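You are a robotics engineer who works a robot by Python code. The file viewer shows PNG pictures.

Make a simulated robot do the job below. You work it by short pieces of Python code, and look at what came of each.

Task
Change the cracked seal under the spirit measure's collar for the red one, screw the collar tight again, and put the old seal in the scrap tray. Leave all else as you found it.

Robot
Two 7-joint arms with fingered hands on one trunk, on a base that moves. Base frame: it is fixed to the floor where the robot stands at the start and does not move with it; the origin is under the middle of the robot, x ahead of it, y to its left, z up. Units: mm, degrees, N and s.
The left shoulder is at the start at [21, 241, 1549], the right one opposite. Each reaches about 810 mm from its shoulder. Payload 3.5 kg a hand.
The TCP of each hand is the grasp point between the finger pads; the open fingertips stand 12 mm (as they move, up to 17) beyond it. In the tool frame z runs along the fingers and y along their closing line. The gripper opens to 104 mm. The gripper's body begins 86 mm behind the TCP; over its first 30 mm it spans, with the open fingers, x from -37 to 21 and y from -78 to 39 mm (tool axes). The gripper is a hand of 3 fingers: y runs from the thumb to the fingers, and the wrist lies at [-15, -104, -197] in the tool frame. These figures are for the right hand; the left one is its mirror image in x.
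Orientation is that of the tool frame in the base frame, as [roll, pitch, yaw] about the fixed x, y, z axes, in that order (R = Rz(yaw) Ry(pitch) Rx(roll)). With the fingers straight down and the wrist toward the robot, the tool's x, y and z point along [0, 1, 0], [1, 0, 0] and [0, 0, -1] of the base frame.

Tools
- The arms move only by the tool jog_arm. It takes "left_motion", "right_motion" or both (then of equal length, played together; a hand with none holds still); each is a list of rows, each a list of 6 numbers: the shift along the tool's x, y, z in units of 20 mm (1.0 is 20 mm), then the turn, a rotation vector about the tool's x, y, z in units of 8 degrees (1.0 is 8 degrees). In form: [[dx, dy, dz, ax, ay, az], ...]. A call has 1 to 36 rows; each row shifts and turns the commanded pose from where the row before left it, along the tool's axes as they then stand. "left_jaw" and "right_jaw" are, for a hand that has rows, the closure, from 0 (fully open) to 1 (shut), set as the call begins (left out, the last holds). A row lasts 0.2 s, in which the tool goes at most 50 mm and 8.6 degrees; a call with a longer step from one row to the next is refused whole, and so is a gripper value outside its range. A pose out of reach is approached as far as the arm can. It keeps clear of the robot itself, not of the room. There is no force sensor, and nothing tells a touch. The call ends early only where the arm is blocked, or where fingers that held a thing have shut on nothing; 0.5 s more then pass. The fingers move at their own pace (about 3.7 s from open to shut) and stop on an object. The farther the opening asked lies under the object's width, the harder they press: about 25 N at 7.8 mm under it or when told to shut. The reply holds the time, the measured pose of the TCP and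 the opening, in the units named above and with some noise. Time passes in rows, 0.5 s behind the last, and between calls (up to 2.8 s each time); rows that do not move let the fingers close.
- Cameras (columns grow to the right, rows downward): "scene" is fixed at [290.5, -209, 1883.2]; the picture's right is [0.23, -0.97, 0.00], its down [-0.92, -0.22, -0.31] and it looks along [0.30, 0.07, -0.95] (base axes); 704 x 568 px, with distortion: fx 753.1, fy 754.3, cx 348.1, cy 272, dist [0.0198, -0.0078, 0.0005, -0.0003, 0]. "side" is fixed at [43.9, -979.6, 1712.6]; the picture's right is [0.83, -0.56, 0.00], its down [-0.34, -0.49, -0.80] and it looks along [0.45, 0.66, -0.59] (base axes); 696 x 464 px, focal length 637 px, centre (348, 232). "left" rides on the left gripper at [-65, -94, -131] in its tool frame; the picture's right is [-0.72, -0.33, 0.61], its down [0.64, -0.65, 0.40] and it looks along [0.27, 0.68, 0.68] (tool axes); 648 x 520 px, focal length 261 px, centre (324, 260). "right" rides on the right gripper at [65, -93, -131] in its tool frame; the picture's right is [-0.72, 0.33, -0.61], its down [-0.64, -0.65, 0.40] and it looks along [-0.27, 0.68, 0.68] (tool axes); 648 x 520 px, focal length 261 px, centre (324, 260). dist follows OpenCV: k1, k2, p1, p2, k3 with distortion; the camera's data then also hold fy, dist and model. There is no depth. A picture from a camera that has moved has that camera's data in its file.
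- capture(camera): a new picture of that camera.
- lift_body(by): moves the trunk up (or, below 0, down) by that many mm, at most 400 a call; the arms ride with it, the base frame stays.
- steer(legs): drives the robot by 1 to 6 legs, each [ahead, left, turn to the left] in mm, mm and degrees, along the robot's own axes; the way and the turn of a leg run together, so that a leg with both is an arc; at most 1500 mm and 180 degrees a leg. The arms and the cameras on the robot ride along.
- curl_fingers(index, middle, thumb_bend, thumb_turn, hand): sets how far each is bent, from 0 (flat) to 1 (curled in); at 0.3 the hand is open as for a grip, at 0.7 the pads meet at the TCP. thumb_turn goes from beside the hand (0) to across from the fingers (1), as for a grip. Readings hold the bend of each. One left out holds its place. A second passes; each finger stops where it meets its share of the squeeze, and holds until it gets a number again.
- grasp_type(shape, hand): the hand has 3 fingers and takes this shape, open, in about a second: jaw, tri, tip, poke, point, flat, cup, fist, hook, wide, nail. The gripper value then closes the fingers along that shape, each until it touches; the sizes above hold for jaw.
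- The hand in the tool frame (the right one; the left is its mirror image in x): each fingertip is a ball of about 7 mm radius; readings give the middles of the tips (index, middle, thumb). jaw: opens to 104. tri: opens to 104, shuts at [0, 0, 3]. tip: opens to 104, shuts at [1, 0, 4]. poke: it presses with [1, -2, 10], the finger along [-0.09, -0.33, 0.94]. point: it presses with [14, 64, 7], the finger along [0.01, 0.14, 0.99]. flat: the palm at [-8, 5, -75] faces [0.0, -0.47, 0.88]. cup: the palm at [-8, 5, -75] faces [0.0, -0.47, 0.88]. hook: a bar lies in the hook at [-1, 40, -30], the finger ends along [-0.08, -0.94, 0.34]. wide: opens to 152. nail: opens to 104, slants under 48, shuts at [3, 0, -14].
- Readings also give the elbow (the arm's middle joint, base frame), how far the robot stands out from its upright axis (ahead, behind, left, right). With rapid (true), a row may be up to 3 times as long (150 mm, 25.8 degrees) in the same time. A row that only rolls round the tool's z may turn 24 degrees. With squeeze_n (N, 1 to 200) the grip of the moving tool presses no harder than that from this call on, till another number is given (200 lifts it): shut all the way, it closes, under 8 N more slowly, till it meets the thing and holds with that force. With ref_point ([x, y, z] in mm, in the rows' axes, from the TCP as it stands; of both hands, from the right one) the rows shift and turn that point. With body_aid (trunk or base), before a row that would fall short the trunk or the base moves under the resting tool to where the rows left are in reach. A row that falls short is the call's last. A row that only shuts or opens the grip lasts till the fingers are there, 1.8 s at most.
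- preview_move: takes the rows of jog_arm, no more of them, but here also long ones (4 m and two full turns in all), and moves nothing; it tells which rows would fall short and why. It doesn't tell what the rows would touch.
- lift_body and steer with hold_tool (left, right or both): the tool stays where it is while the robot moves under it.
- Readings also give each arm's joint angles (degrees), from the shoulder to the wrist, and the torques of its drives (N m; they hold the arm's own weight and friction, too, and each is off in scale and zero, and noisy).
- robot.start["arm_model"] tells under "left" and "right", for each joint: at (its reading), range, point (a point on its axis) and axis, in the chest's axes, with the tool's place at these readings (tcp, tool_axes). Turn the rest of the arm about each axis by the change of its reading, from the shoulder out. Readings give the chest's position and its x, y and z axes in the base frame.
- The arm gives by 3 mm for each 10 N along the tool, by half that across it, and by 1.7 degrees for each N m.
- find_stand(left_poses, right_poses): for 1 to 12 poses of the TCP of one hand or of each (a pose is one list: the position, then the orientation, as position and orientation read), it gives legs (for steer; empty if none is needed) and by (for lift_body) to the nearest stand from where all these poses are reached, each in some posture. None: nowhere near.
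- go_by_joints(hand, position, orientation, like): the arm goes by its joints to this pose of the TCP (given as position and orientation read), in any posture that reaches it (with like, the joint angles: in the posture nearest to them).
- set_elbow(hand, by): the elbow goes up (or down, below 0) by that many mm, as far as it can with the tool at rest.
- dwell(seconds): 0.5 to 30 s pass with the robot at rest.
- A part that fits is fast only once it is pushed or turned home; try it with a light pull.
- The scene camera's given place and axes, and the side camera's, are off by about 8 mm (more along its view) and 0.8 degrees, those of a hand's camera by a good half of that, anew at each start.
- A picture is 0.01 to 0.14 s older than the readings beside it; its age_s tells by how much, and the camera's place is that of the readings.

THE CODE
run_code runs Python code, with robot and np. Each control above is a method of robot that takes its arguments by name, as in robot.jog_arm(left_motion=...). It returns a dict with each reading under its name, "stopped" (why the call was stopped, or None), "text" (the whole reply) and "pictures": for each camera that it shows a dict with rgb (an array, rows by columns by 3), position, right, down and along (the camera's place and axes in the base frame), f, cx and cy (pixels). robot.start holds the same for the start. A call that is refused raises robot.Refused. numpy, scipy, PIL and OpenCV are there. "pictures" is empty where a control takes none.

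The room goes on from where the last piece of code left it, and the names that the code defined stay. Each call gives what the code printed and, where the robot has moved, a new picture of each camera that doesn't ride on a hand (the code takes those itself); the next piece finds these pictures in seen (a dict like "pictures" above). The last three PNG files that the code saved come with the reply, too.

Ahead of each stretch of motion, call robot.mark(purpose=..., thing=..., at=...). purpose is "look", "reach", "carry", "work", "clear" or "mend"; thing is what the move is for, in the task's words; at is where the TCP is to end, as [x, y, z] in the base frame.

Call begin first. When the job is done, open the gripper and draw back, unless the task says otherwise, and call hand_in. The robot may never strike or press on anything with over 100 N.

Request:
begin()

```text
The code runs in /workdir/runs/start0.
time_s: 0.0
left_position: [282.9, -26.1, 1093.6]
left_orientation: [-180.0, 0.0, 90.0]
left_finger_gap: 103.4
left_shape: jaw
left_bend: [0.3, 0.3, 0.3, 0.97]
left_fingertips: [[-5.8, 58.4, 2.8], [11.4, 58.5, 4.3], [0.5, -58.7, 1.3]]
left_joint angles: [7.8, 6.2, -66.4, 107.0, -24.3, -89.0, 64.5]
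left_joint torques: [4.7, -4.36, 1.07, 5.68, -0.48, 0.3, 0.06]
left_elbow: [72.7, 244.2, 1252.2]
right_position: [381.8, -419.1, 1076.0]
right_orientation: [-179.9, 0.1, 90.1]
right_finger_gap: 103.7
right_shape: jaw
right_bend: [0.3, 0.3, 0.3, 0.97]
right_fingertips: [[5.7, 57.5, 3.2], [-11.3, 58.7, 4.0], [0.4, -59.1, 1.5]]
right_joint angles: [-11.7, 46.7, -4.8, 98.1, 36.6, -44.1, 13.1]
right_joint torques: [4.09, 8.38, 4.82, 3.42, -0.01, 0.59, 0.0]
right_elbow: [6.3, -459.9, 1336.7]
trunk travel left (down, up): [-644.0, 111.0]
robot x, y, heading: [-1.3, -0.5, -0.1]
stands out: [458.0, 240.0, 313.0, 528.0]
chest position: [1.6, -0.5, 1549.2]
chest axes: [[1.0, 0.0, -0.0026], [0.0, 1.0, 0.0], [0.0026, 0.0, 1.0]]
at 0 s; pictures: scene, side
```

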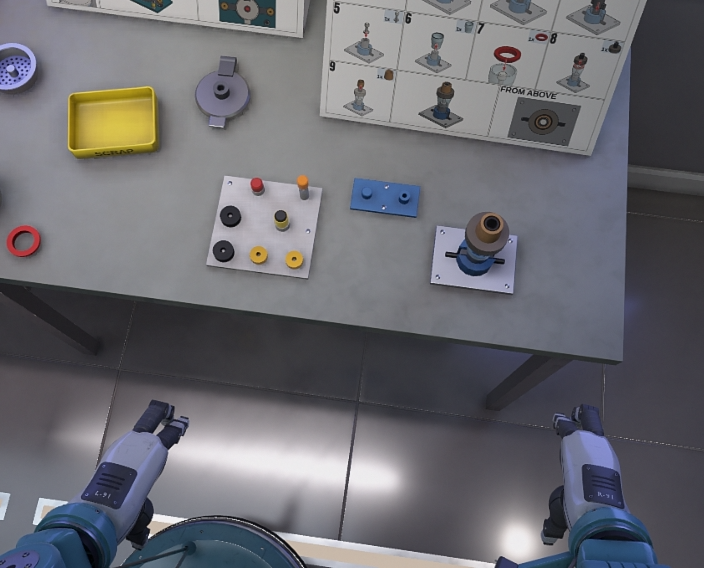

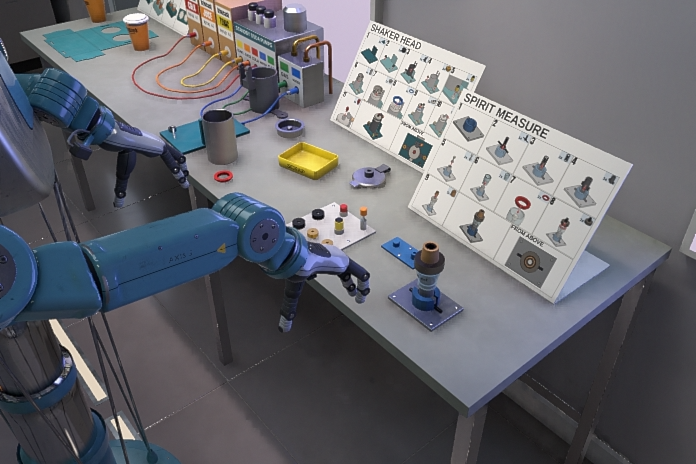

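```python
from PIL import Image
import cv2, json
print(robot.start.keys())
print(robot.start['arm_model'])
P=robot.start['pictures']
for k,v in P.items():
    print(k,{a:b for a,b in v.items() if a!='rgb'})
def crop(p,box,s,name):
    im=Image.fromarray(p['rgb'] if isinstance(p,dict) else p).crop(box)
    im=im.resize((int(im.width*s),int(im.height*s)),Image.BICUBIC); im.save(name)
crop(P['scene'],(310,0,660,170),4,'a.png')
crop(P['side'],(400,80,640,310),5,'b.png')
crop(P['scene'],(340,160,540,310),6,'c.png')
```

```text
dict_keys(['stopped', 'text', 'time_s', 'left_position', 'left_orientation', 'left_finger_gap', 'left_shape', 'left_bend', 'left_fingertips', 'left_joint angles', 'left_joint torques', 'left_elbow', 'right_position', 'right_orientation', 'right_finger_gap', 'right_shape', 'right_bend', 'right_fingertips', 'right_joint angles', 'right_joint torques', 'right_elbow', 'trunk travel left (down, up)', 'robot x, y, heading', 'stands out', 'chest position', 'chest axes', 'pictures', 'arm_model'])
{'left': {'at': [7.79, 6.16, -66.37, 107.0, -24.31, -89.03, 64.5], 'range': [[-66.0, 170.0], [-23.0, 147.0], [-147.0, 147.0], [2.0, 144.0], [-164.0, 164.0], [-115.0, 115.0], [-172.0, 172.0]], 'point': [[20.0, 173.5, 0.0], [20.0, 240.5, 0.0], [32.2, 250.2, -89.1], [72.4, 246.7, -298.3], [111.0, 161.6, -303.8], [177.9, -9.2, -257.0], [211.1, -9.3, -300.9]], 'axis': [[0.0, -1.0, 0.0], [0.9908, 0.0, 0.1356], [-0.1348, -0.1073, 0.985], [-0.9019, -0.3985, -0.1668], [-0.3531, 0.9024, -0.2468], [-0.7194, -0.4305, -0.545], [-0.604, 0.0004, 0.797]], 'slides': [False, False, False, False, False, False, False], 'tcp': [282.9, -24.4, -454.0], 'tool_axes': [[0.0002, 1.0, -0.0003], [1.0, -0.0002, 0.0027], [0.0027, -0.0003, -1.0]]}, 'right': {'at': [-11.65, 46.69, -4.81, 98.05, 36.6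, -44.05, 13.15], 'range': [[-66.0, 170.0], [-23.0, 147.0], [-147.0, 147.0], [2.0, 144.0], [-164.0, 164.0], [-115.0, 115.0], [-172.0, 172.0]], 'point': [[20.0, -173.5, 0.0], [20.0, -240.5, 0.0], [7.5, -306.4, -60.8], [5.9, -458.3, -210.1], [92.6, -464.7, -244.9], [276.9, -434.6, -276.0], [310.1, -434.6, -319.9]], 'axis': [[0.0, -1.0, 0.0], [-0.9794, 0.0, 0.202], [-0.1385, -0.7277, -0.6717], [0.2286, -0.6835, 0.6933], [0.9735, 0.1589, -0.1643], [0.1823, -0.9735, 0.1382], [0.6037, -0.0001, -0.7972]], 'slides': [False, False, False, False, False, False, False], 'tcp': [381.8, -419.5, -473.0], 'tool_axes': [[-0.001, 1.0, -0.0009], [1.0, 0.001, 0.0024], [0.0024, -0.0009, -1.0]]}}
scene {'position': array([ 290.5, -209. , 1883.2]), 'right': array([ 0.2346, -0.9721,  0.    ]), 'down': array([-0.9238, -0.2229, -0.3114]), 'along': array([ 0.3027,  0.073 , -0.9503]), 'f': 753.1, 'cx': 348.1, 'cy': 272.0, 'fy': 754.3, 'dist': array([ 0.0198, -0.0078,  0.0005, -0.0003,  0.    ]), 'model': 'radial', 'age_s': 0.121}
right {'position': array([ 288.8, -354.8, 1204.5]), 'right': array([ 0.3268, -0.7183,  0.6142]), 'down': array([-0.6523, -0.6417, -0.4034]), 'along': array([ 0.6839, -0.2688, -0.6783]), 'f': 260.6, 'cx': 324.0, 'cy': 260.0, 'age_s': 0.035}
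left {'position': array([ 188.4,  -89.5, 1225.9]), 'right': array([-0.3274, -0.7188, -0.6134]), 'down': array([-0.6524,  0.6415, -0.4034]), 'along': array([ 0.6834,  0.2681, -0.6791]), 'f': 260.6, 'cx': 324.0, 'cy': 260.0, 'age_s': 0.032}
side {'position': array([  43.9, -979.6, 1712.6]), 'right': array([ 0.8253, -0.5646,  0.    ]), 'down': array([-0.3357, -0.4907, -0.8041]), 'along': array([ 0.454 ,  0.6637, -0.5945]), 'f': 637.4, 'cx': 348.0, 'cy': 232.0, 'age_s': 0.11}
at 0 s; pictures: a.png, b.png, c.png
```

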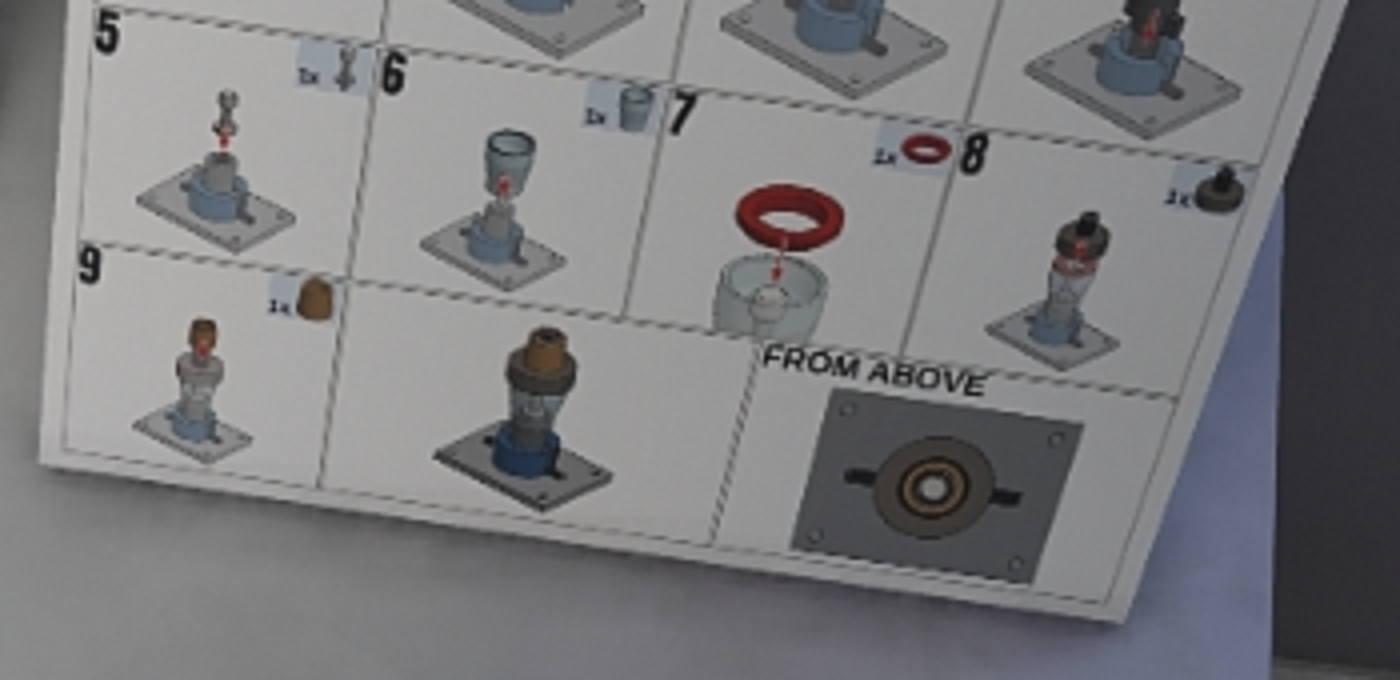

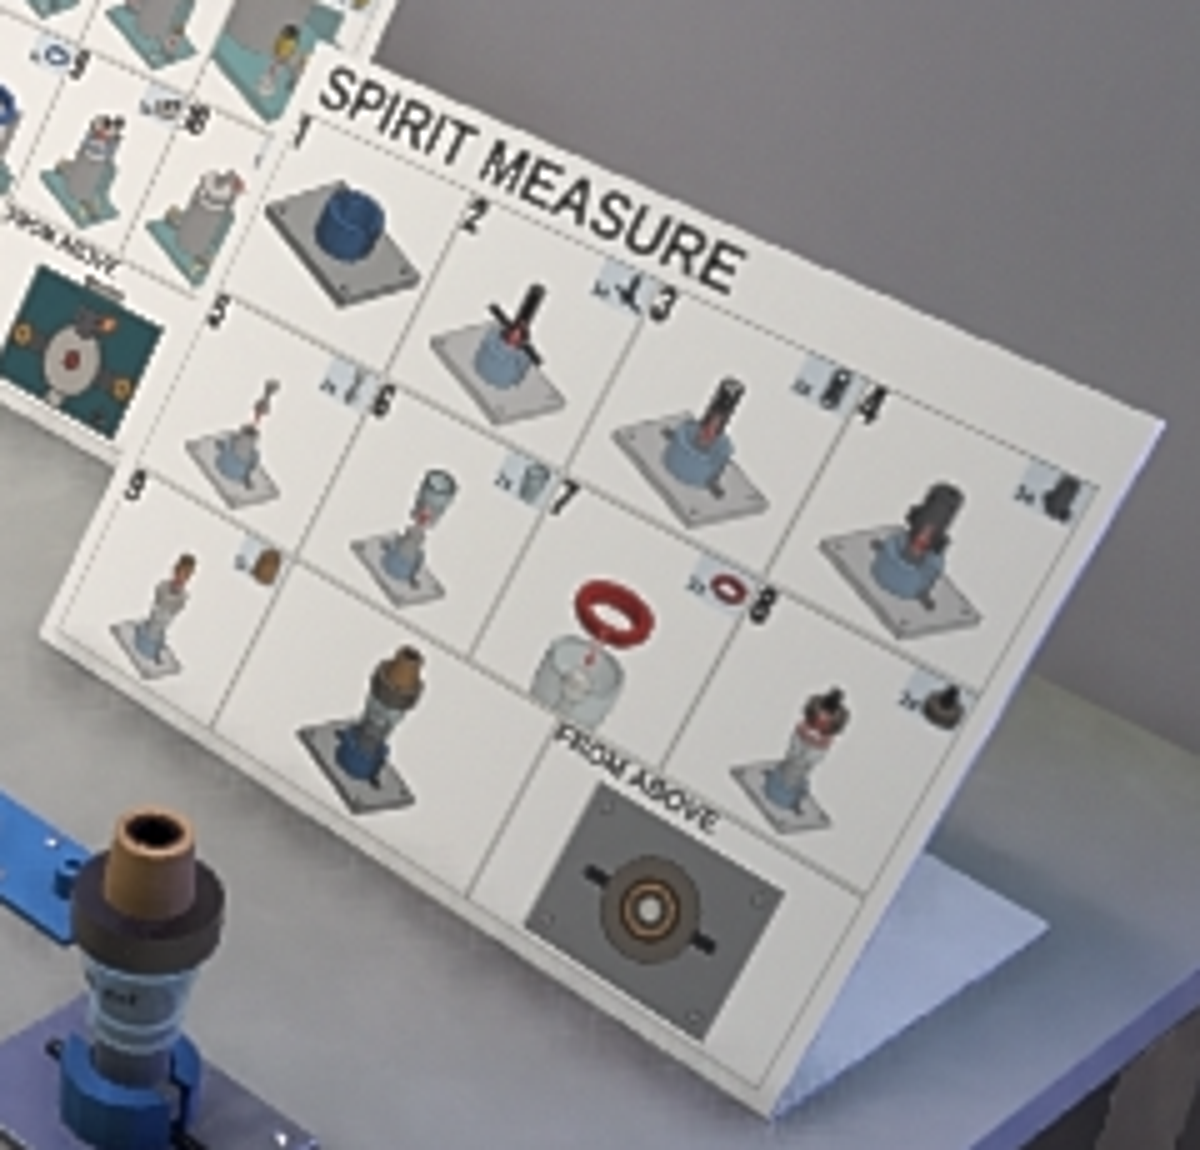

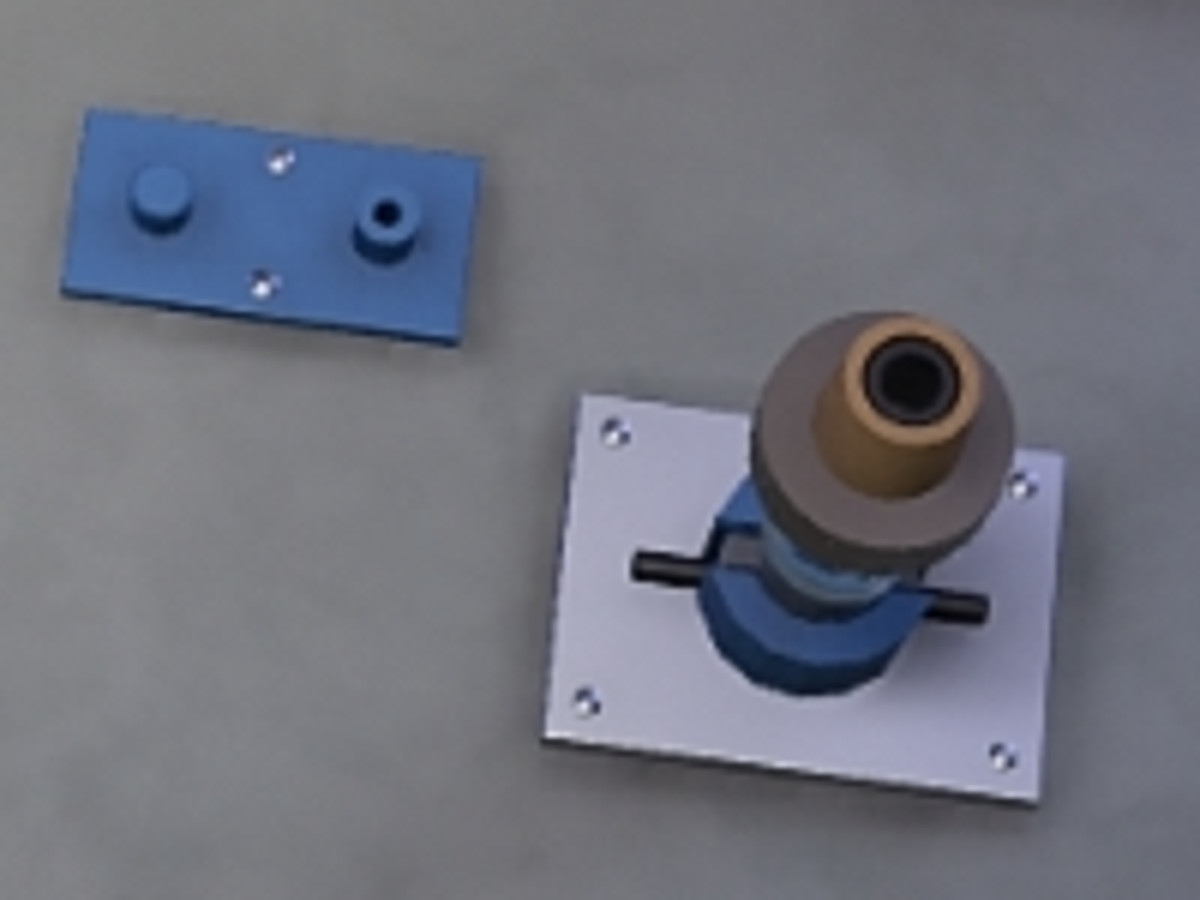

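```python
def cap(cam,n=1):
    ps=[robot.capture(camera=cam)['pictures'][cam] for _ in range(n)]
    p=dict(ps[-1]); p['rgb']=np.mean([q['rgb'].astype(float) for q in ps],0).round().astype(np.uint8)
    for k in ['position','right','down','along']: p[k]=np.mean([q[k] for q in ps],0)
    return p
r=robot.capture(camera='side'); print(r['text'])
S0=cap('scene',4); D0=cap('side',4); R0=cap('right',2); L0=cap('left',2)
crop(D0,(370,220,480,340),9,'a.png')
crop(R0,(0,0,648,520),2,'b.png')
crop(L0,(0,0,648,520),2,'c.png')
print(robot.capture(camera='side')['text'])
```

```text
taken
taken
at 0 s; pictures: a.png, b.png, c.png
```

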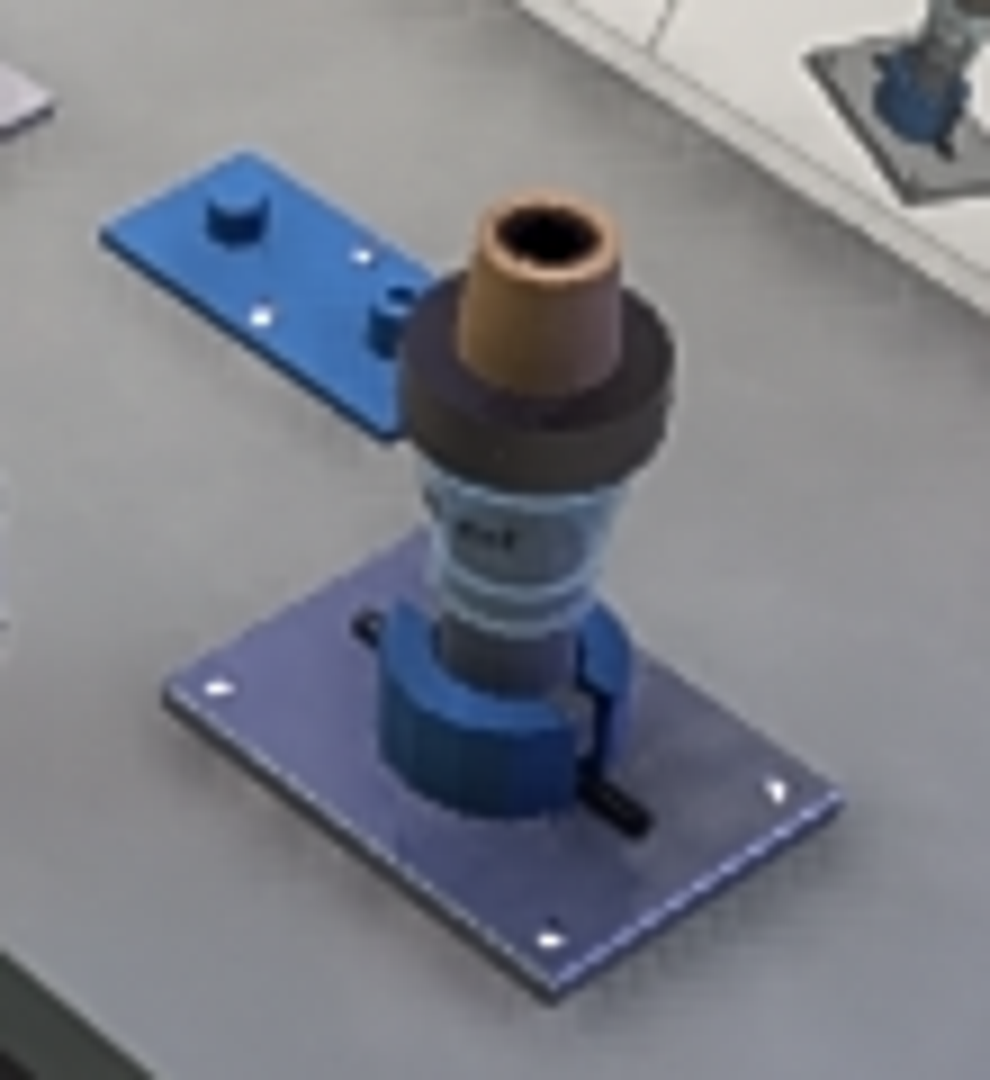

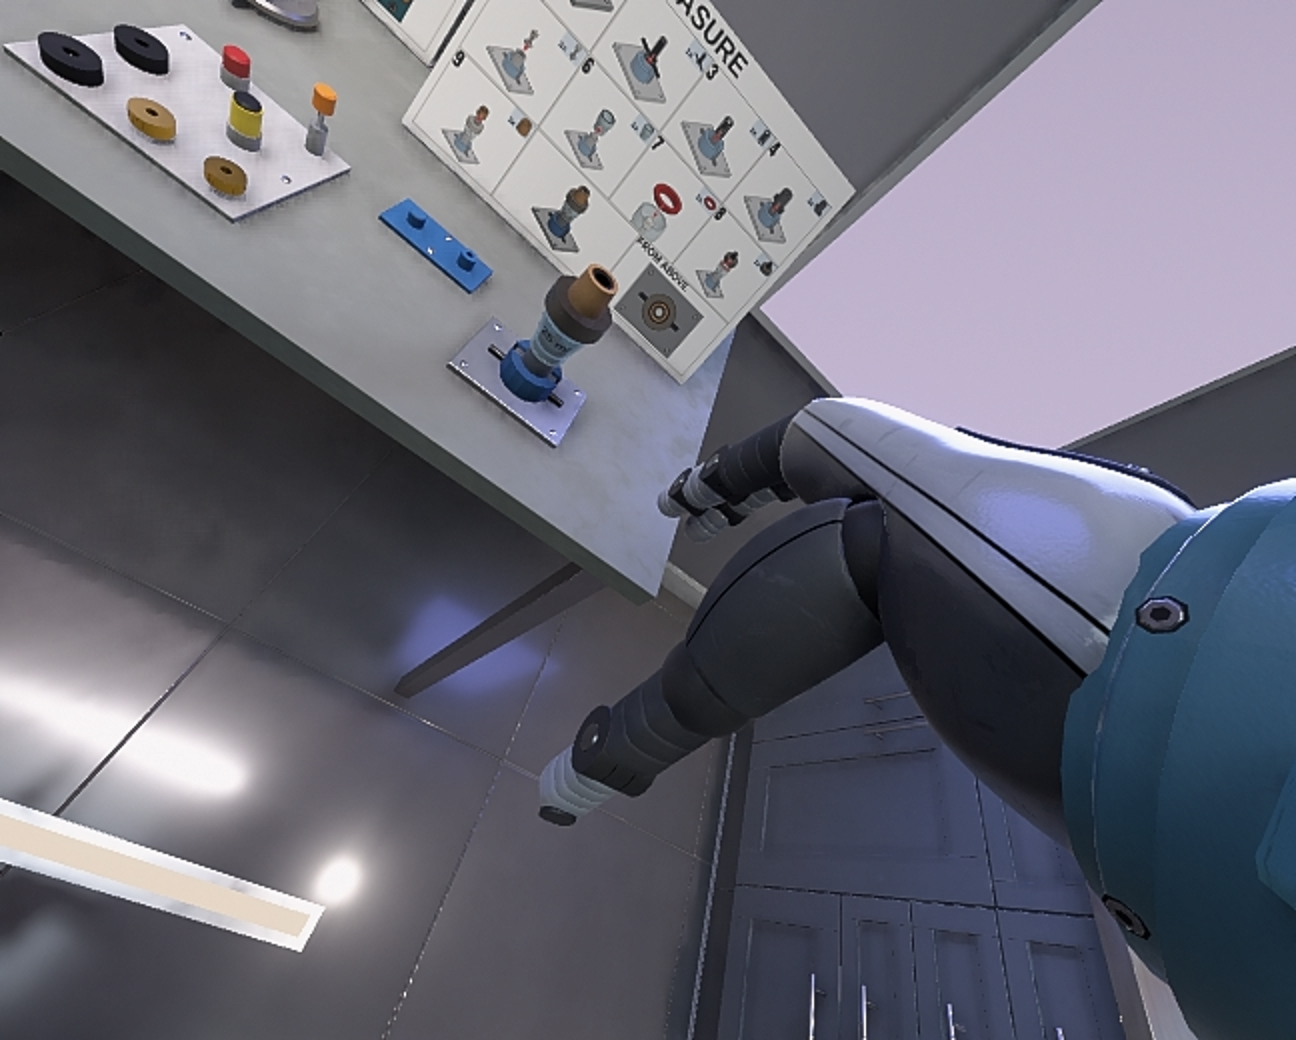

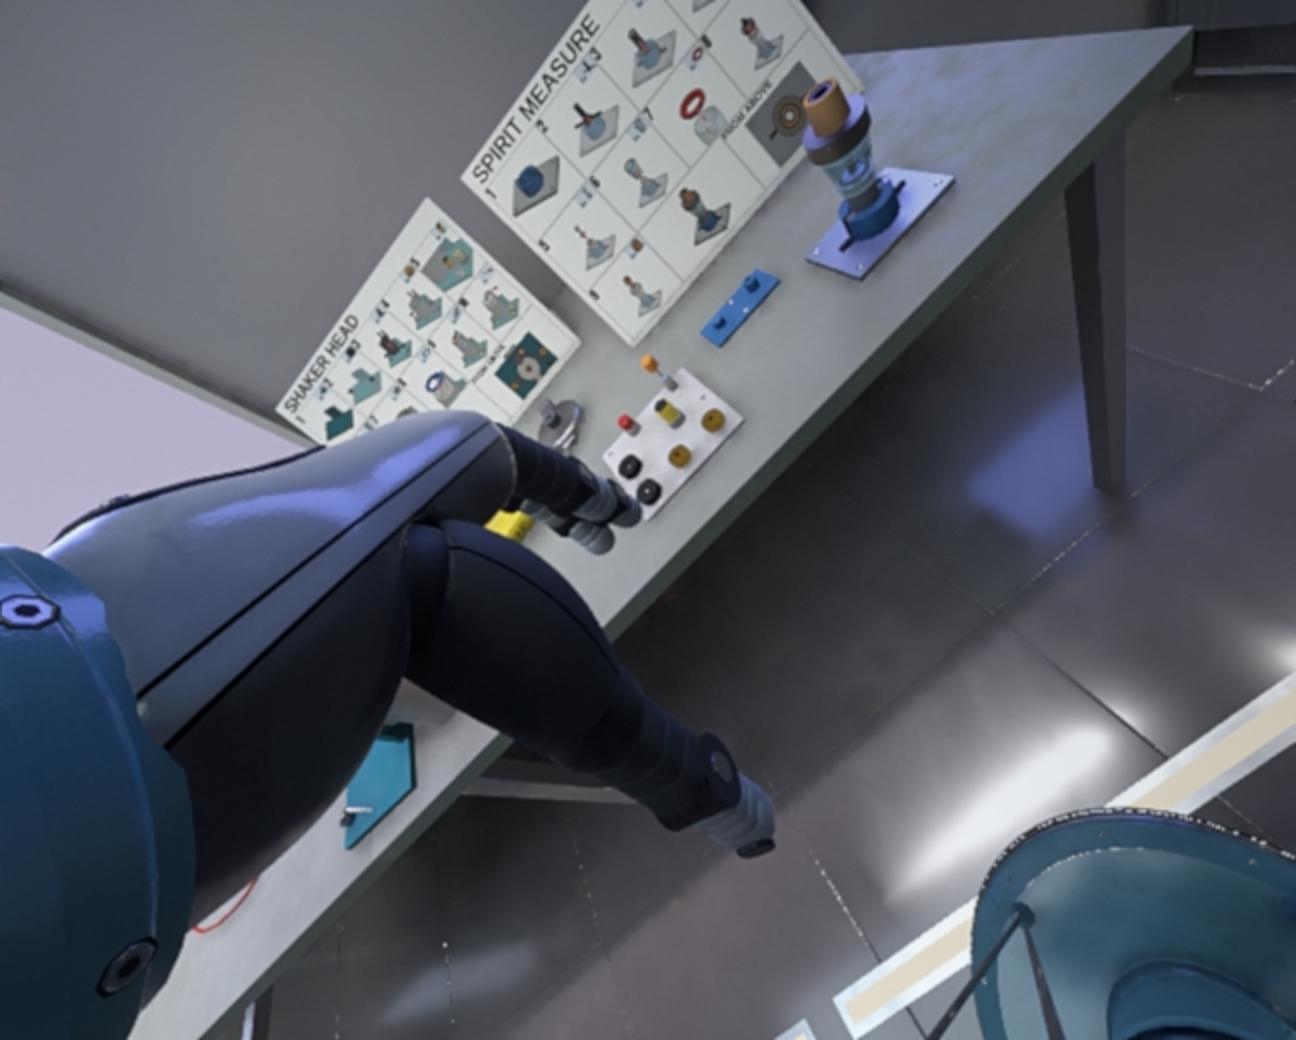

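```python
crop(R0,(180,90,330,240),7,'a.png')
crop(L0,(340,30,490,180),7,'b.png')
crop(S0,(0,30,340,300),4,'c.png')
```

```text
at 0 s; pictures: a.png, b.png, c.png
```

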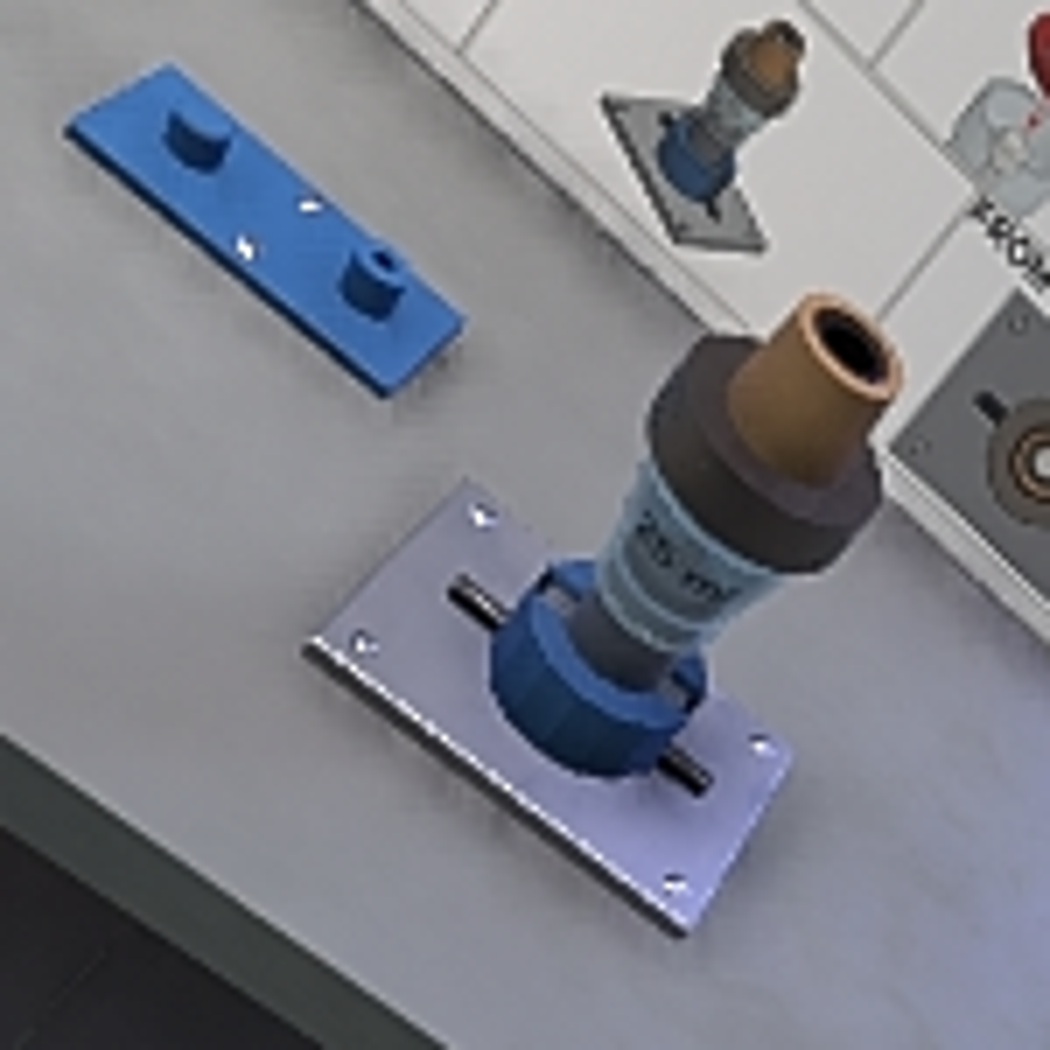

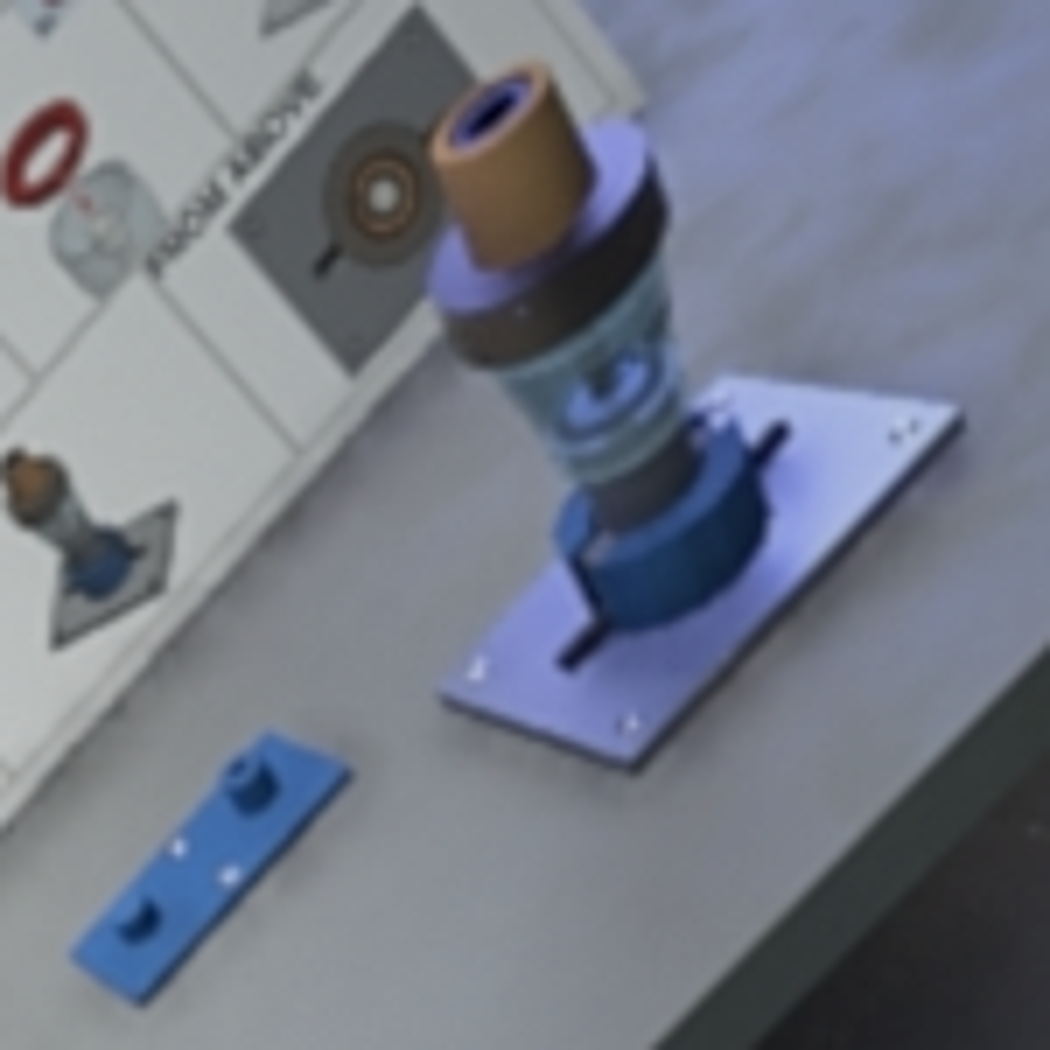

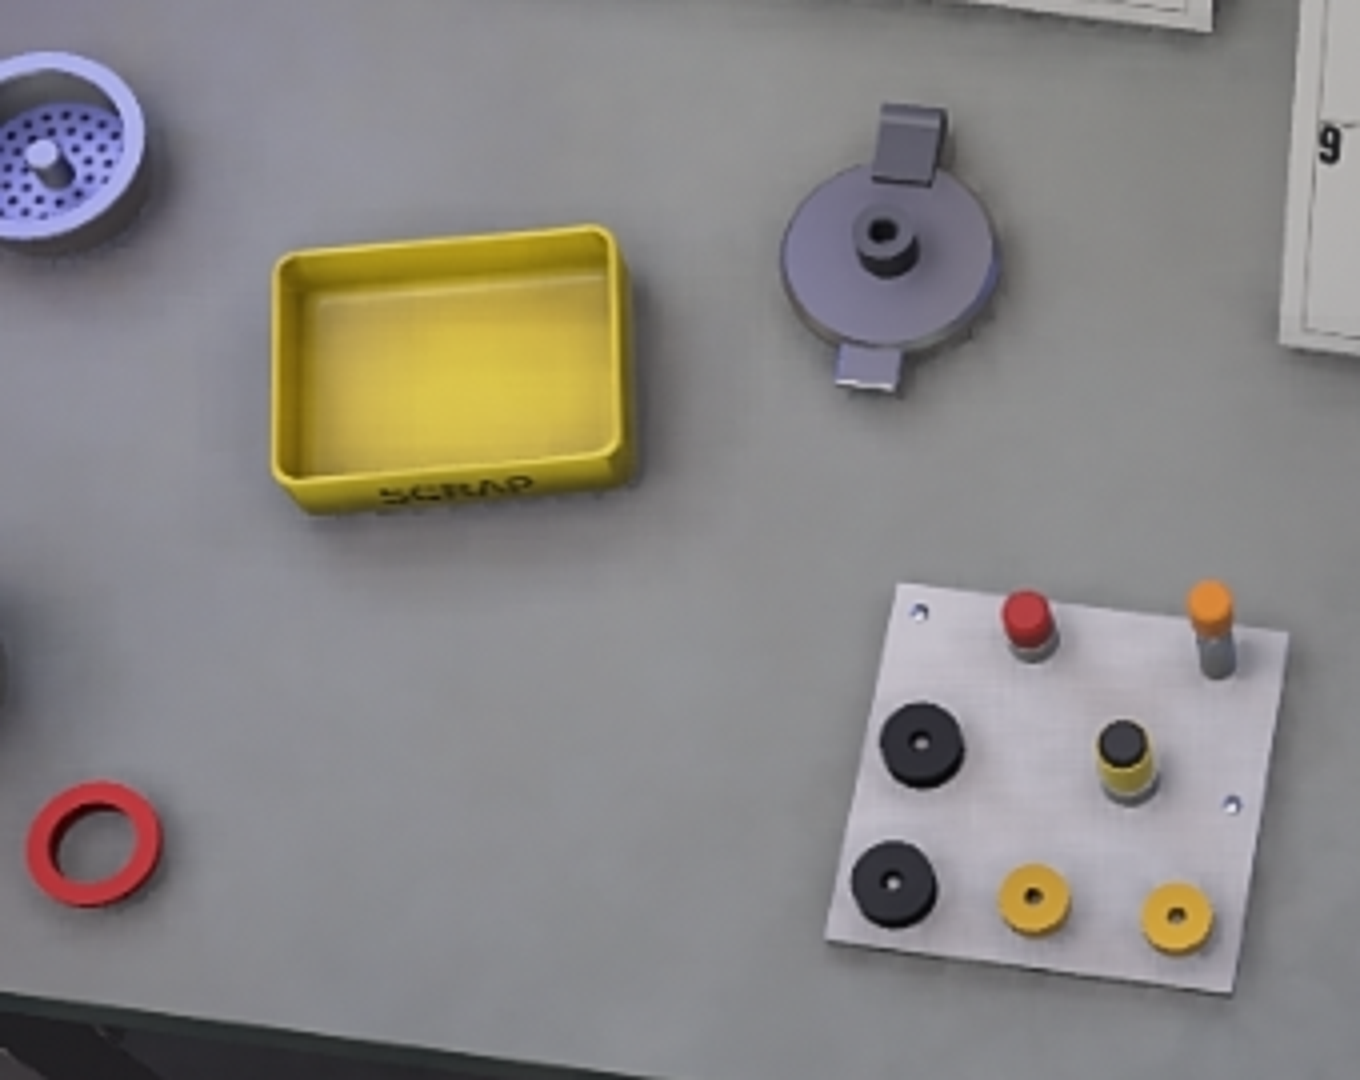

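```python
crop(D0,(190,100,400,270),6,'a.png')
crop(R0,(0,0,200,130),6,'b.png')
crop(L0,(280,160,400,280),8,'c.png')
```

```text
at 0 s; pictures: a.png, b.png, c.png
```

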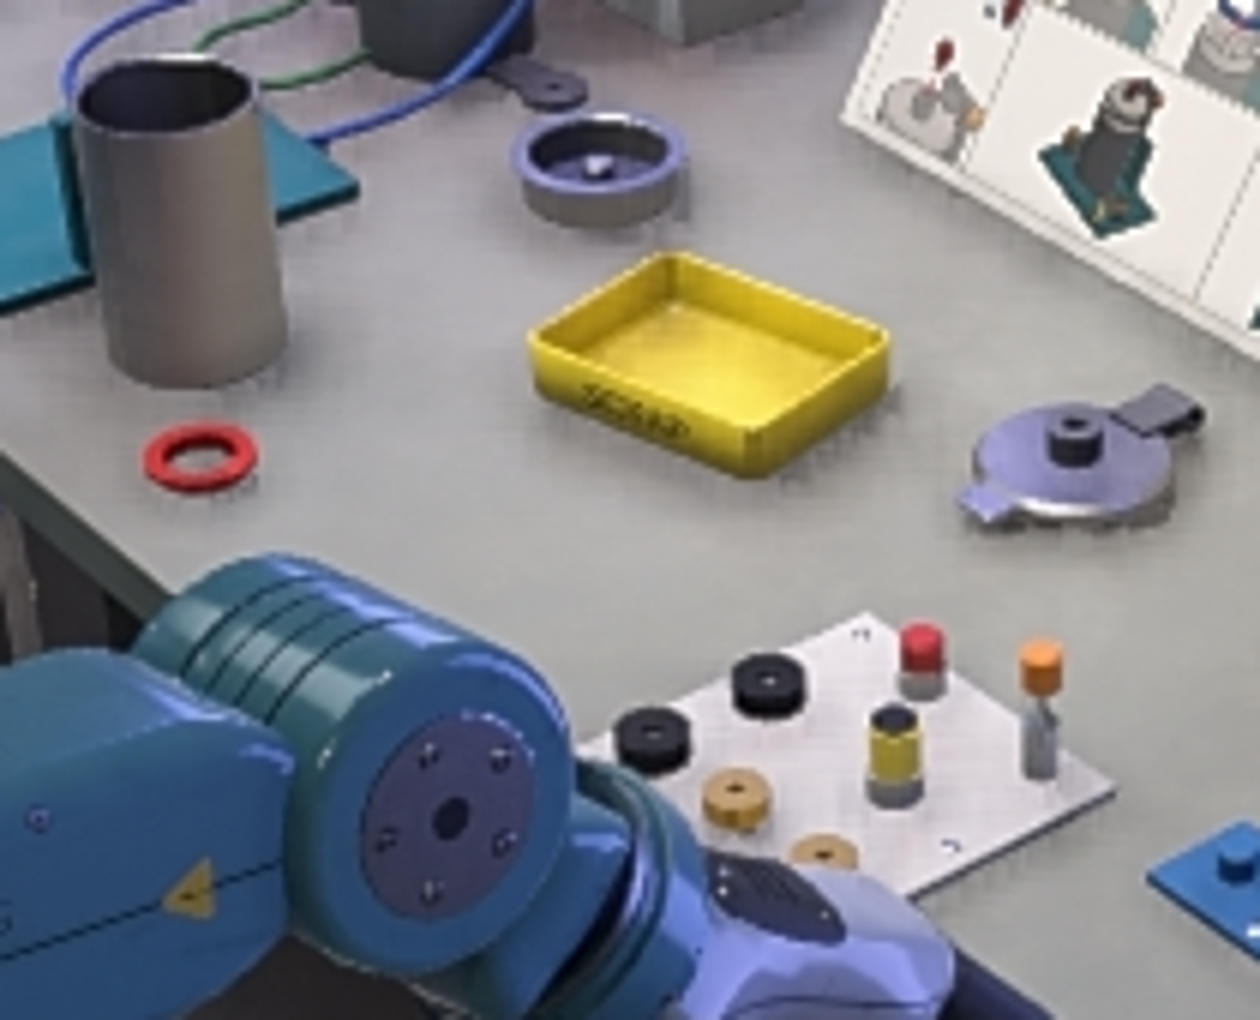

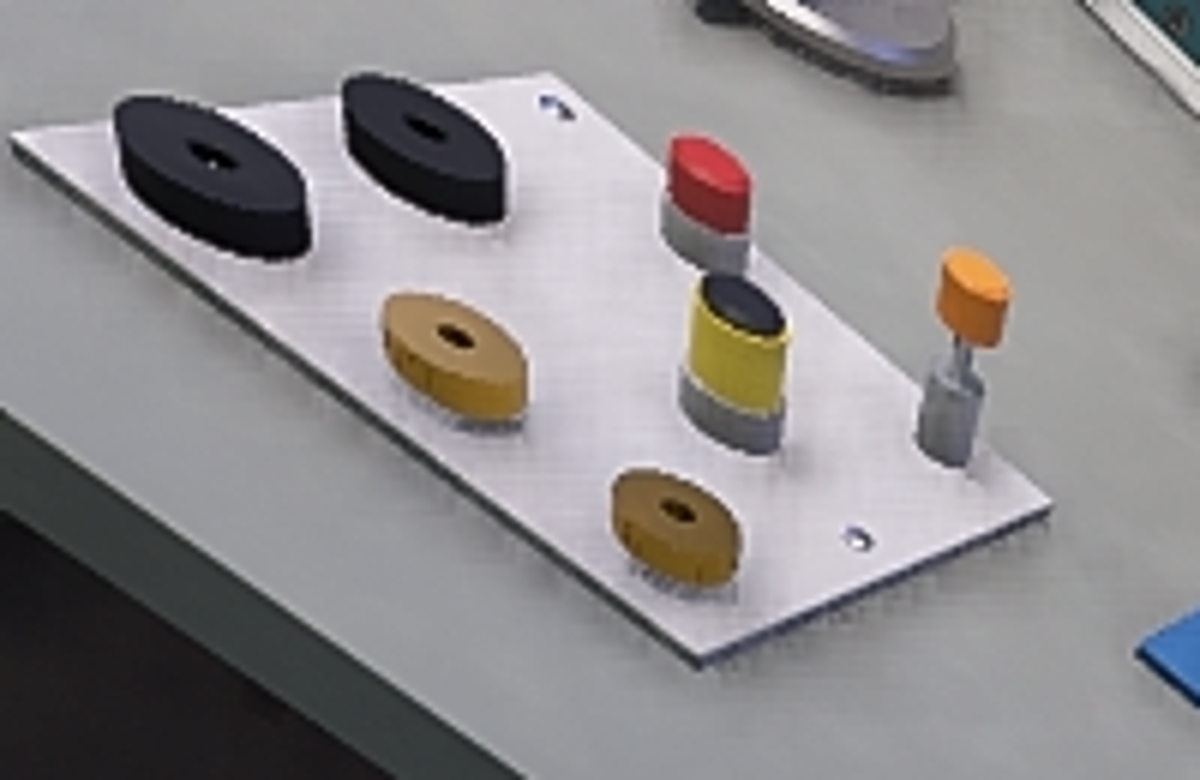

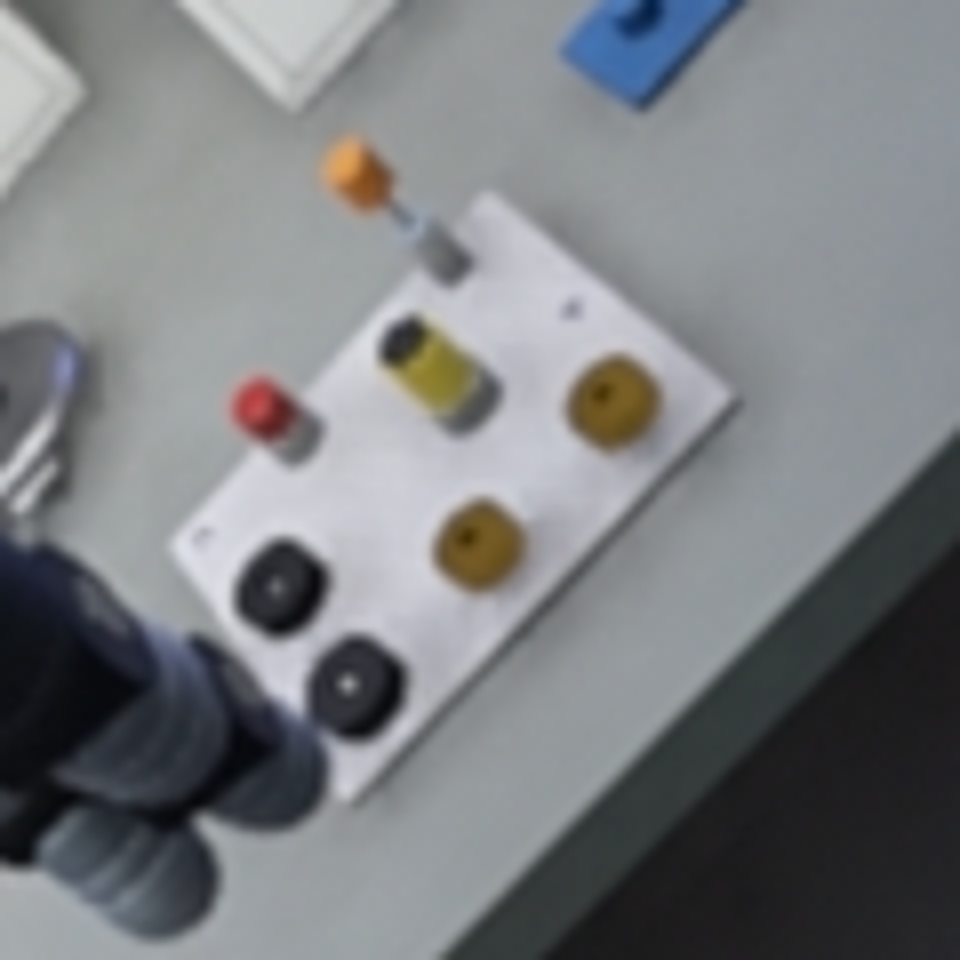

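```python
from scipy.spatial.transform import Rotation as Rot
from scipy.optimize import least_squares
np.set_printoptions(precision=2,suppress=True,linewidth=160)
def C(o,s,d): return {k:(o[0]+v[0]/s,o[1]+v[1]/s) for k,v in d.items()}
obsS={**C((340,160),6,dict(mFL=(581,394),mFR=(1065,455),mNL=(543,736),mNR=(1038,797),sFL=(615,433),sFR=(1021,485),sNL=(585,702),sNR=(1002,756),cork=(912,380),bFL=(88,108),bFR=(483,158),bNL=(62,288),bNR=(461,338),bsF=(280,160),bsN=(262,285),pegA=(160,190),pegB=(387,213))),
 **C((0,30),4,dict(pFL=(898,583),pFR=(1289,633),pNL=(826,938),pNR=(1232,991),s1=(919,612),s2=(1232,804),k1=(922,742),k2=(893,882),y1=(1034,897),y2=(1177,915),orange=(1211,601),red=(1026,612),ycap=(1123,742),lid=(883,232),seal=(93,842),sieve=(43,156),cBL=(1280,343))),'tc':(622,361),'cBR':(591.3,155.3)}
obsD={**C((370,220),9,dict(mNL=(165,688),mNR=(552,987),mFR=(843,795),sNL=(218,688),sNR=(549,938),sFR=(777,790),cork=(548,234),bFL=(245,150),bNL=(101,232),bNR=(388,430),bsF=(363,256),bsN=(261,317),pegA=(238,203),pegB=(400,296))),
 **C((190,100),6,dict(pFL=(868,612),pFR=(1116,785),s1=(861,634),s2=(950,846),k1=(769,679),k2=(652,733),y1=(736,790),y2=(824,855),orange=(1042,652),red=(922,636),ycap=(894,718),lid=(1075,424),seal=(201,452),sieve=(598,163))),'tc':(470,408),'cBL':(408,207),'cBR':(554.4,303.4)}
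obsR={**C((180,90),7,dict(mFL=(466,478),mNL=(306,640),mNR=(688,928),mFR=(796,750),sFL=(482,516),sNL=(362,643),sNR=(674,884),sFR=(761,744),cork=(850,345),bFL=(168,62),bNL=(66,127),bNR=(388,390),bFR=(466,320),bsF=(310,205),bsN=(246,247),pegA=(203,124),pegB=(381,262))),
 **C((0,0),6,dict(pFL=(548,72),pFR=(1053,503),pNL=(10,136),pNR=(700,655),s1=(556,107),s2=(857,539),k1=(424,127),k2=(211,154),y1=(455,336),y2=(677,511),orange=(975,274),red=(710,165),ycap=(742,304))),'tc':(328.5,298),'cBL':(201.5,61),'cBR':(341,191.5)}
obsL={**C((340,30),7,dict(mFL=(438,692),mNL=(632,762),mNR=(965,410),mFR=(730,375),sFL=(477,668),sNL=(628,723),sNR=(903,430),cork=(491,112),bFL=(70,955),bNL=(140,1000),bNR=(352,768),bFR=(268,731),bsF=(178,848),bsN=(230,876),pegA=(132,908),pegB=(240,770))),
 **C((280,160),8,dict(pFL=(168,545),pFR=(484,190),pNR=(738,395),pNL=(348,803),s1=(203,538),s2=(572,309),y1=(468,538),y2=(601,394),orange=(345,162),red=(254,402),ycap=(402,340),cBL=(291,108))),'tc':(596,13.5)}
def adj(p,d):
    # d: shift in camera axes (mm), rotvec in camera axes (deg)
    M=np.array([p['right'],p['down'],p['along']]).T
    u,_,vt=np.linalg.svd(M); M=u@vt
    q=dict(p); q['position']=np.array(p['position'])+M@d[:3]
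    M=M@Rot.from_rotvec(d[3:],degrees=True).as_matrix()
    q['right'],q['down'],q['along']=M.T
    return q
def proj(p,X):
    X=np.atleast_2d(X)-p['position']
    z=X@p['along']; x=X@p['right']/z; y=X@p['down']/z
    if 'dist' in p and p['dist'] is not None:
        k1,k2,p1,p2,k3=p['dist']; r2=x*x+y*y; g=1+k1*r2+k2*r2**2+k3*r2**3
        x,y=x*g+2*p1*x*y+p2*(r2+2*x*x), y*g+p1*(r2+2*y*y)+2*p2*x*y
    return np.stack([p['f']*x+p['cx'],p.get('fy',p['f'])*y+p['cy']],1)
def ray(p,uv):
    K=np.array([[p['f'],0,p['cx']],[0,p.get('fy',p['f']),p['cy']],[0,0,1]])
    x,y=cv2.undistortPoints(np.array([[uv]],float),K,np.array(p.get('dist',np.zeros(5))))[0,0]
    d=p['along']+x*p['right']+y*p['down']; return d/np.linalg.norm(d)
def tri(l):
    A=np.zeros((3,3));b=np.zeros(3)
    for p,uv in l:
        d=ray(p,uv);M=np.eye(3)-np.outer(d,d);A+=M;b+=M@p['position']
    return np.linalg.solve(A,b)
def onz(p,uv,z):
    d=ray(p,uv); return p['position']+d*(z-p['position'][2])/d[2]
views=[('scene',S0,obsS),('side',D0,obsD),('right',R0,obsR),('left',L0,obsL)]
known=[]  # (cam, pic, X, uv, sigma)
cams=['scene','side','right','left']
levels=[['mFL','mFR','mNL','mNR'],['sFL','sFR','sNL','sNR'],['bFL','bFR','bNL','bNR'],['pFL','pFR','pNL','pNR'],['tc','cBL','cBR']]
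def bundle(show=True):
    global cal,PT
    names=sorted({k for _,_,o in views for k in o if sum(k in v[2] for v in views)>1})
    X0=np.array([tri([(p,o[k]) for _,p,o in views if k in o]) for k in names])
    def res(x):
        c={n:x[6*i:6*i+6] for i,n in enumerate(cams)}; X=dict(zip(names,x[24:].reshape(-1,3))); r=[]
        for n,p,o in views:
            ks=[k for k in o if k in X]
            r+=list(((proj(adj(p,c[n]),np.array([X[k] for k in ks]))-np.array([o[k] for k in ks]))/0.4).ravel())
        for n,p,Xk,uv,s in known: r+=list((proj(adj(p,c[n]),Xk)[0]-uv)/s)
        for n in cams:
            s=1 if n in('scene','side') else 0.55
            r+=list(c[n]/(s*np.array([5,5,8,.5,.5,.5])))
        for g in levels:
            z=np.array([X[k][2] for k in g]); r+=list((z-z.mean())/(0.4 if 'tc' not in g else 2))
        return np.array(r)
    s=least_squares(res,np.r_[np.zeros(24),X0.ravel()],loss='soft_l1')
    cal={n:s.x[6*i:6*i+6] for i,n in enumerate(cams)}; PT=dict(zip(names,s.x[24:].reshape(-1,3)))
    sd=np.sqrt(np.diag(np.linalg.inv(s.jac.T@s.jac)))
    print('rms',np.sqrt(np.mean(s.fun**2)),cal)
    if show:
        for i,k in enumerate(names): print(k,PT[k],sd[24+3*i:27+3*i])
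bundle()
st=robot.start
def RM(o): return Rot.from_euler('xyz',o,degrees=True).as_matrix()
def tips(r,h): return np.array(r[h+'_position'])+np.array(r[h+'_fingertips'])@RM(r[h+'_orientation']).T
from PIL import ImageDraw
def over(p,box,s,name,pts=None,curves=(),balls=None):
    im=Image.fromarray(p['rgb']).crop(box); im=im.resize((int(im.width*s),int(im.height*s)),Image.BICUBIC); d=ImageDraw.Draw(im)
    f=lambda X:(proj(p,X)-box[:2])*s
    if pts is not None:
        for u,v in f(np.array(pts)): d.line([u-5,v,u+5,v],fill='lime'); d.line([u,v-5,u,v+5],fill='lime')
    for c in curves: d.line([tuple(a) for a in f(c)],fill='lime')
    if balls is not None:
        for b in balls:
            n=b-p['position'];n/=np.linalg.norm(n);a=np.cross(n,[0.1,0.2,1]);a/=np.linalg.norm(a);c=np.cross(n,a);t=np.linspace(0,2*np.pi,40)[:,None]
            d.line([tuple(q) for q in f(b+7*(a*np.cos(t)+c*np.sin(t)))],fill='red')
    if name: im.save(name)
    return im
over(adj(R0,cal['right']),(240,200,420,430),5,'a.png',tips(st,'right'),balls=tips(st,'right'))
over(adj(L0,cal['left']),(240,200,420,440),5,'b.png',tips(st,'left'),balls=tips(st,'left'))
T=np.r_[tips(st,'right'),tips(st,'left')]
over(adj(D0,cal['side']),(100,150,400,350),5,'c.png',T,balls=T)
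```

```text
rms 0.5454956910783298 {'scene': array([ 1.44, -0.82,  1.68, -0.34,  0.39, -0.21]), 'side': array([ 8.  ,  0.62, -0.26, -0.98, -0.44, -0.06]), 'right': array([ -2.98,   0.64, -10.94,  -0.1 ,   0.1 ,  -0.12]), 'left': array([-0.44, -1.04,  0.04,  0.1 , -0.01,  0.33])}
bFL [ 767.05 -113.01  838.16] [6.4  3.3  5.66]
bFR [ 777.75 -212.66  838.1 ] [6.46 3.09 5.66]
bNL [ 717.81 -118.7   838.01] [6.01 3.21 5.65]
bNR [ 728.56 -217.39  838.13] [6.05 3.   5.64]
bsF [ 764.18 -163.7   839.31] [6.37 3.15 5.7 ]
bsN [ 730.1  -166.87  839.23] [6.09 3.09 5.67]
cBL [857.77 -36.37 837.94] [7.26 3.82 5.9 ]
cBR [ 891.13 -456.17  838.1 ] [7.35 3.64 5.82]
cork [ 682.96 -312.6   980.46] [5.38 2.77 4.56]
k1 [658.81  48.6  852.05] [5.7  3.92 5.66]
k2 [604.16  43.25 852.13] [5.31 3.84 5.62]
lid [855.54 120.67 859.44] [7.52 4.76 6.22]
mFL [ 720.15 -249.46  840.96] [5.95 2.95 5.5 ]
mFR [ 732.64 -368.69  841.04] [6.05 3.09 5.5 ]
mNL [ 631.44 -258.49  840.85] [5.29 2.81 5.48]
mNR [ 644.35 -377.13  840.99] [5.4  2.97 5.48]
orange [720.45 -46.79 894.19] [5.97 3.41 5.27]
pFL [723.55  79.09 838.99] [6.24 4.19 5.68]
pFR [739.19 -69.85 838.91] [6.25 3.4  5.66]
pNL [581.35  64.15 838.87] [5.18 3.93 5.66]
pNR [597.02 -84.47 838.91] [5.18 3.14 5.65]
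pegA [ 745.51 -137.23  847.64] [6.21 3.19 5.64]
pegB [ 750.66 -192.79  852.71] [6.19 3.05 5.55]
red [713.53  23.21 862.88] [6.06 3.81 5.56]
s1 [713.68  67.55 839.48] [6.18 4.13 5.81]
s2 [666.76 -66.46 839.9 ] [5.68 3.32 5.65]
sFL [ 711.56 -260.05  842.42] [5.88 2.94 5.48]
sFR [ 721.8  -359.41  842.35] [5.96 3.05 5.48]
sNL [ 641.71 -266.67  842.38] [5.37 2.83 5.47]
sNR [ 652.36 -366.51  842.43] [5.45 2.96 5.47]
seal [552.25 332.01 843.4 ] [5.54 6.19 6.55]
sieve [814.3  450.98 848.73] [8.12 7.99 7.31]
tc [ 586.81 -544.88  833.59] [5.14 3.58 5.56]
y1 [610.25  -7.91 853.77] [5.3  3.51 5.53]
y2 [615.9  -59.54 853.65] [5.29 3.26 5.49]
ycap [668.36 -26.91 873.24] [5.65 3.45 5.4 ]
at 0 s; pictures: a.png, b.png, c.png
```

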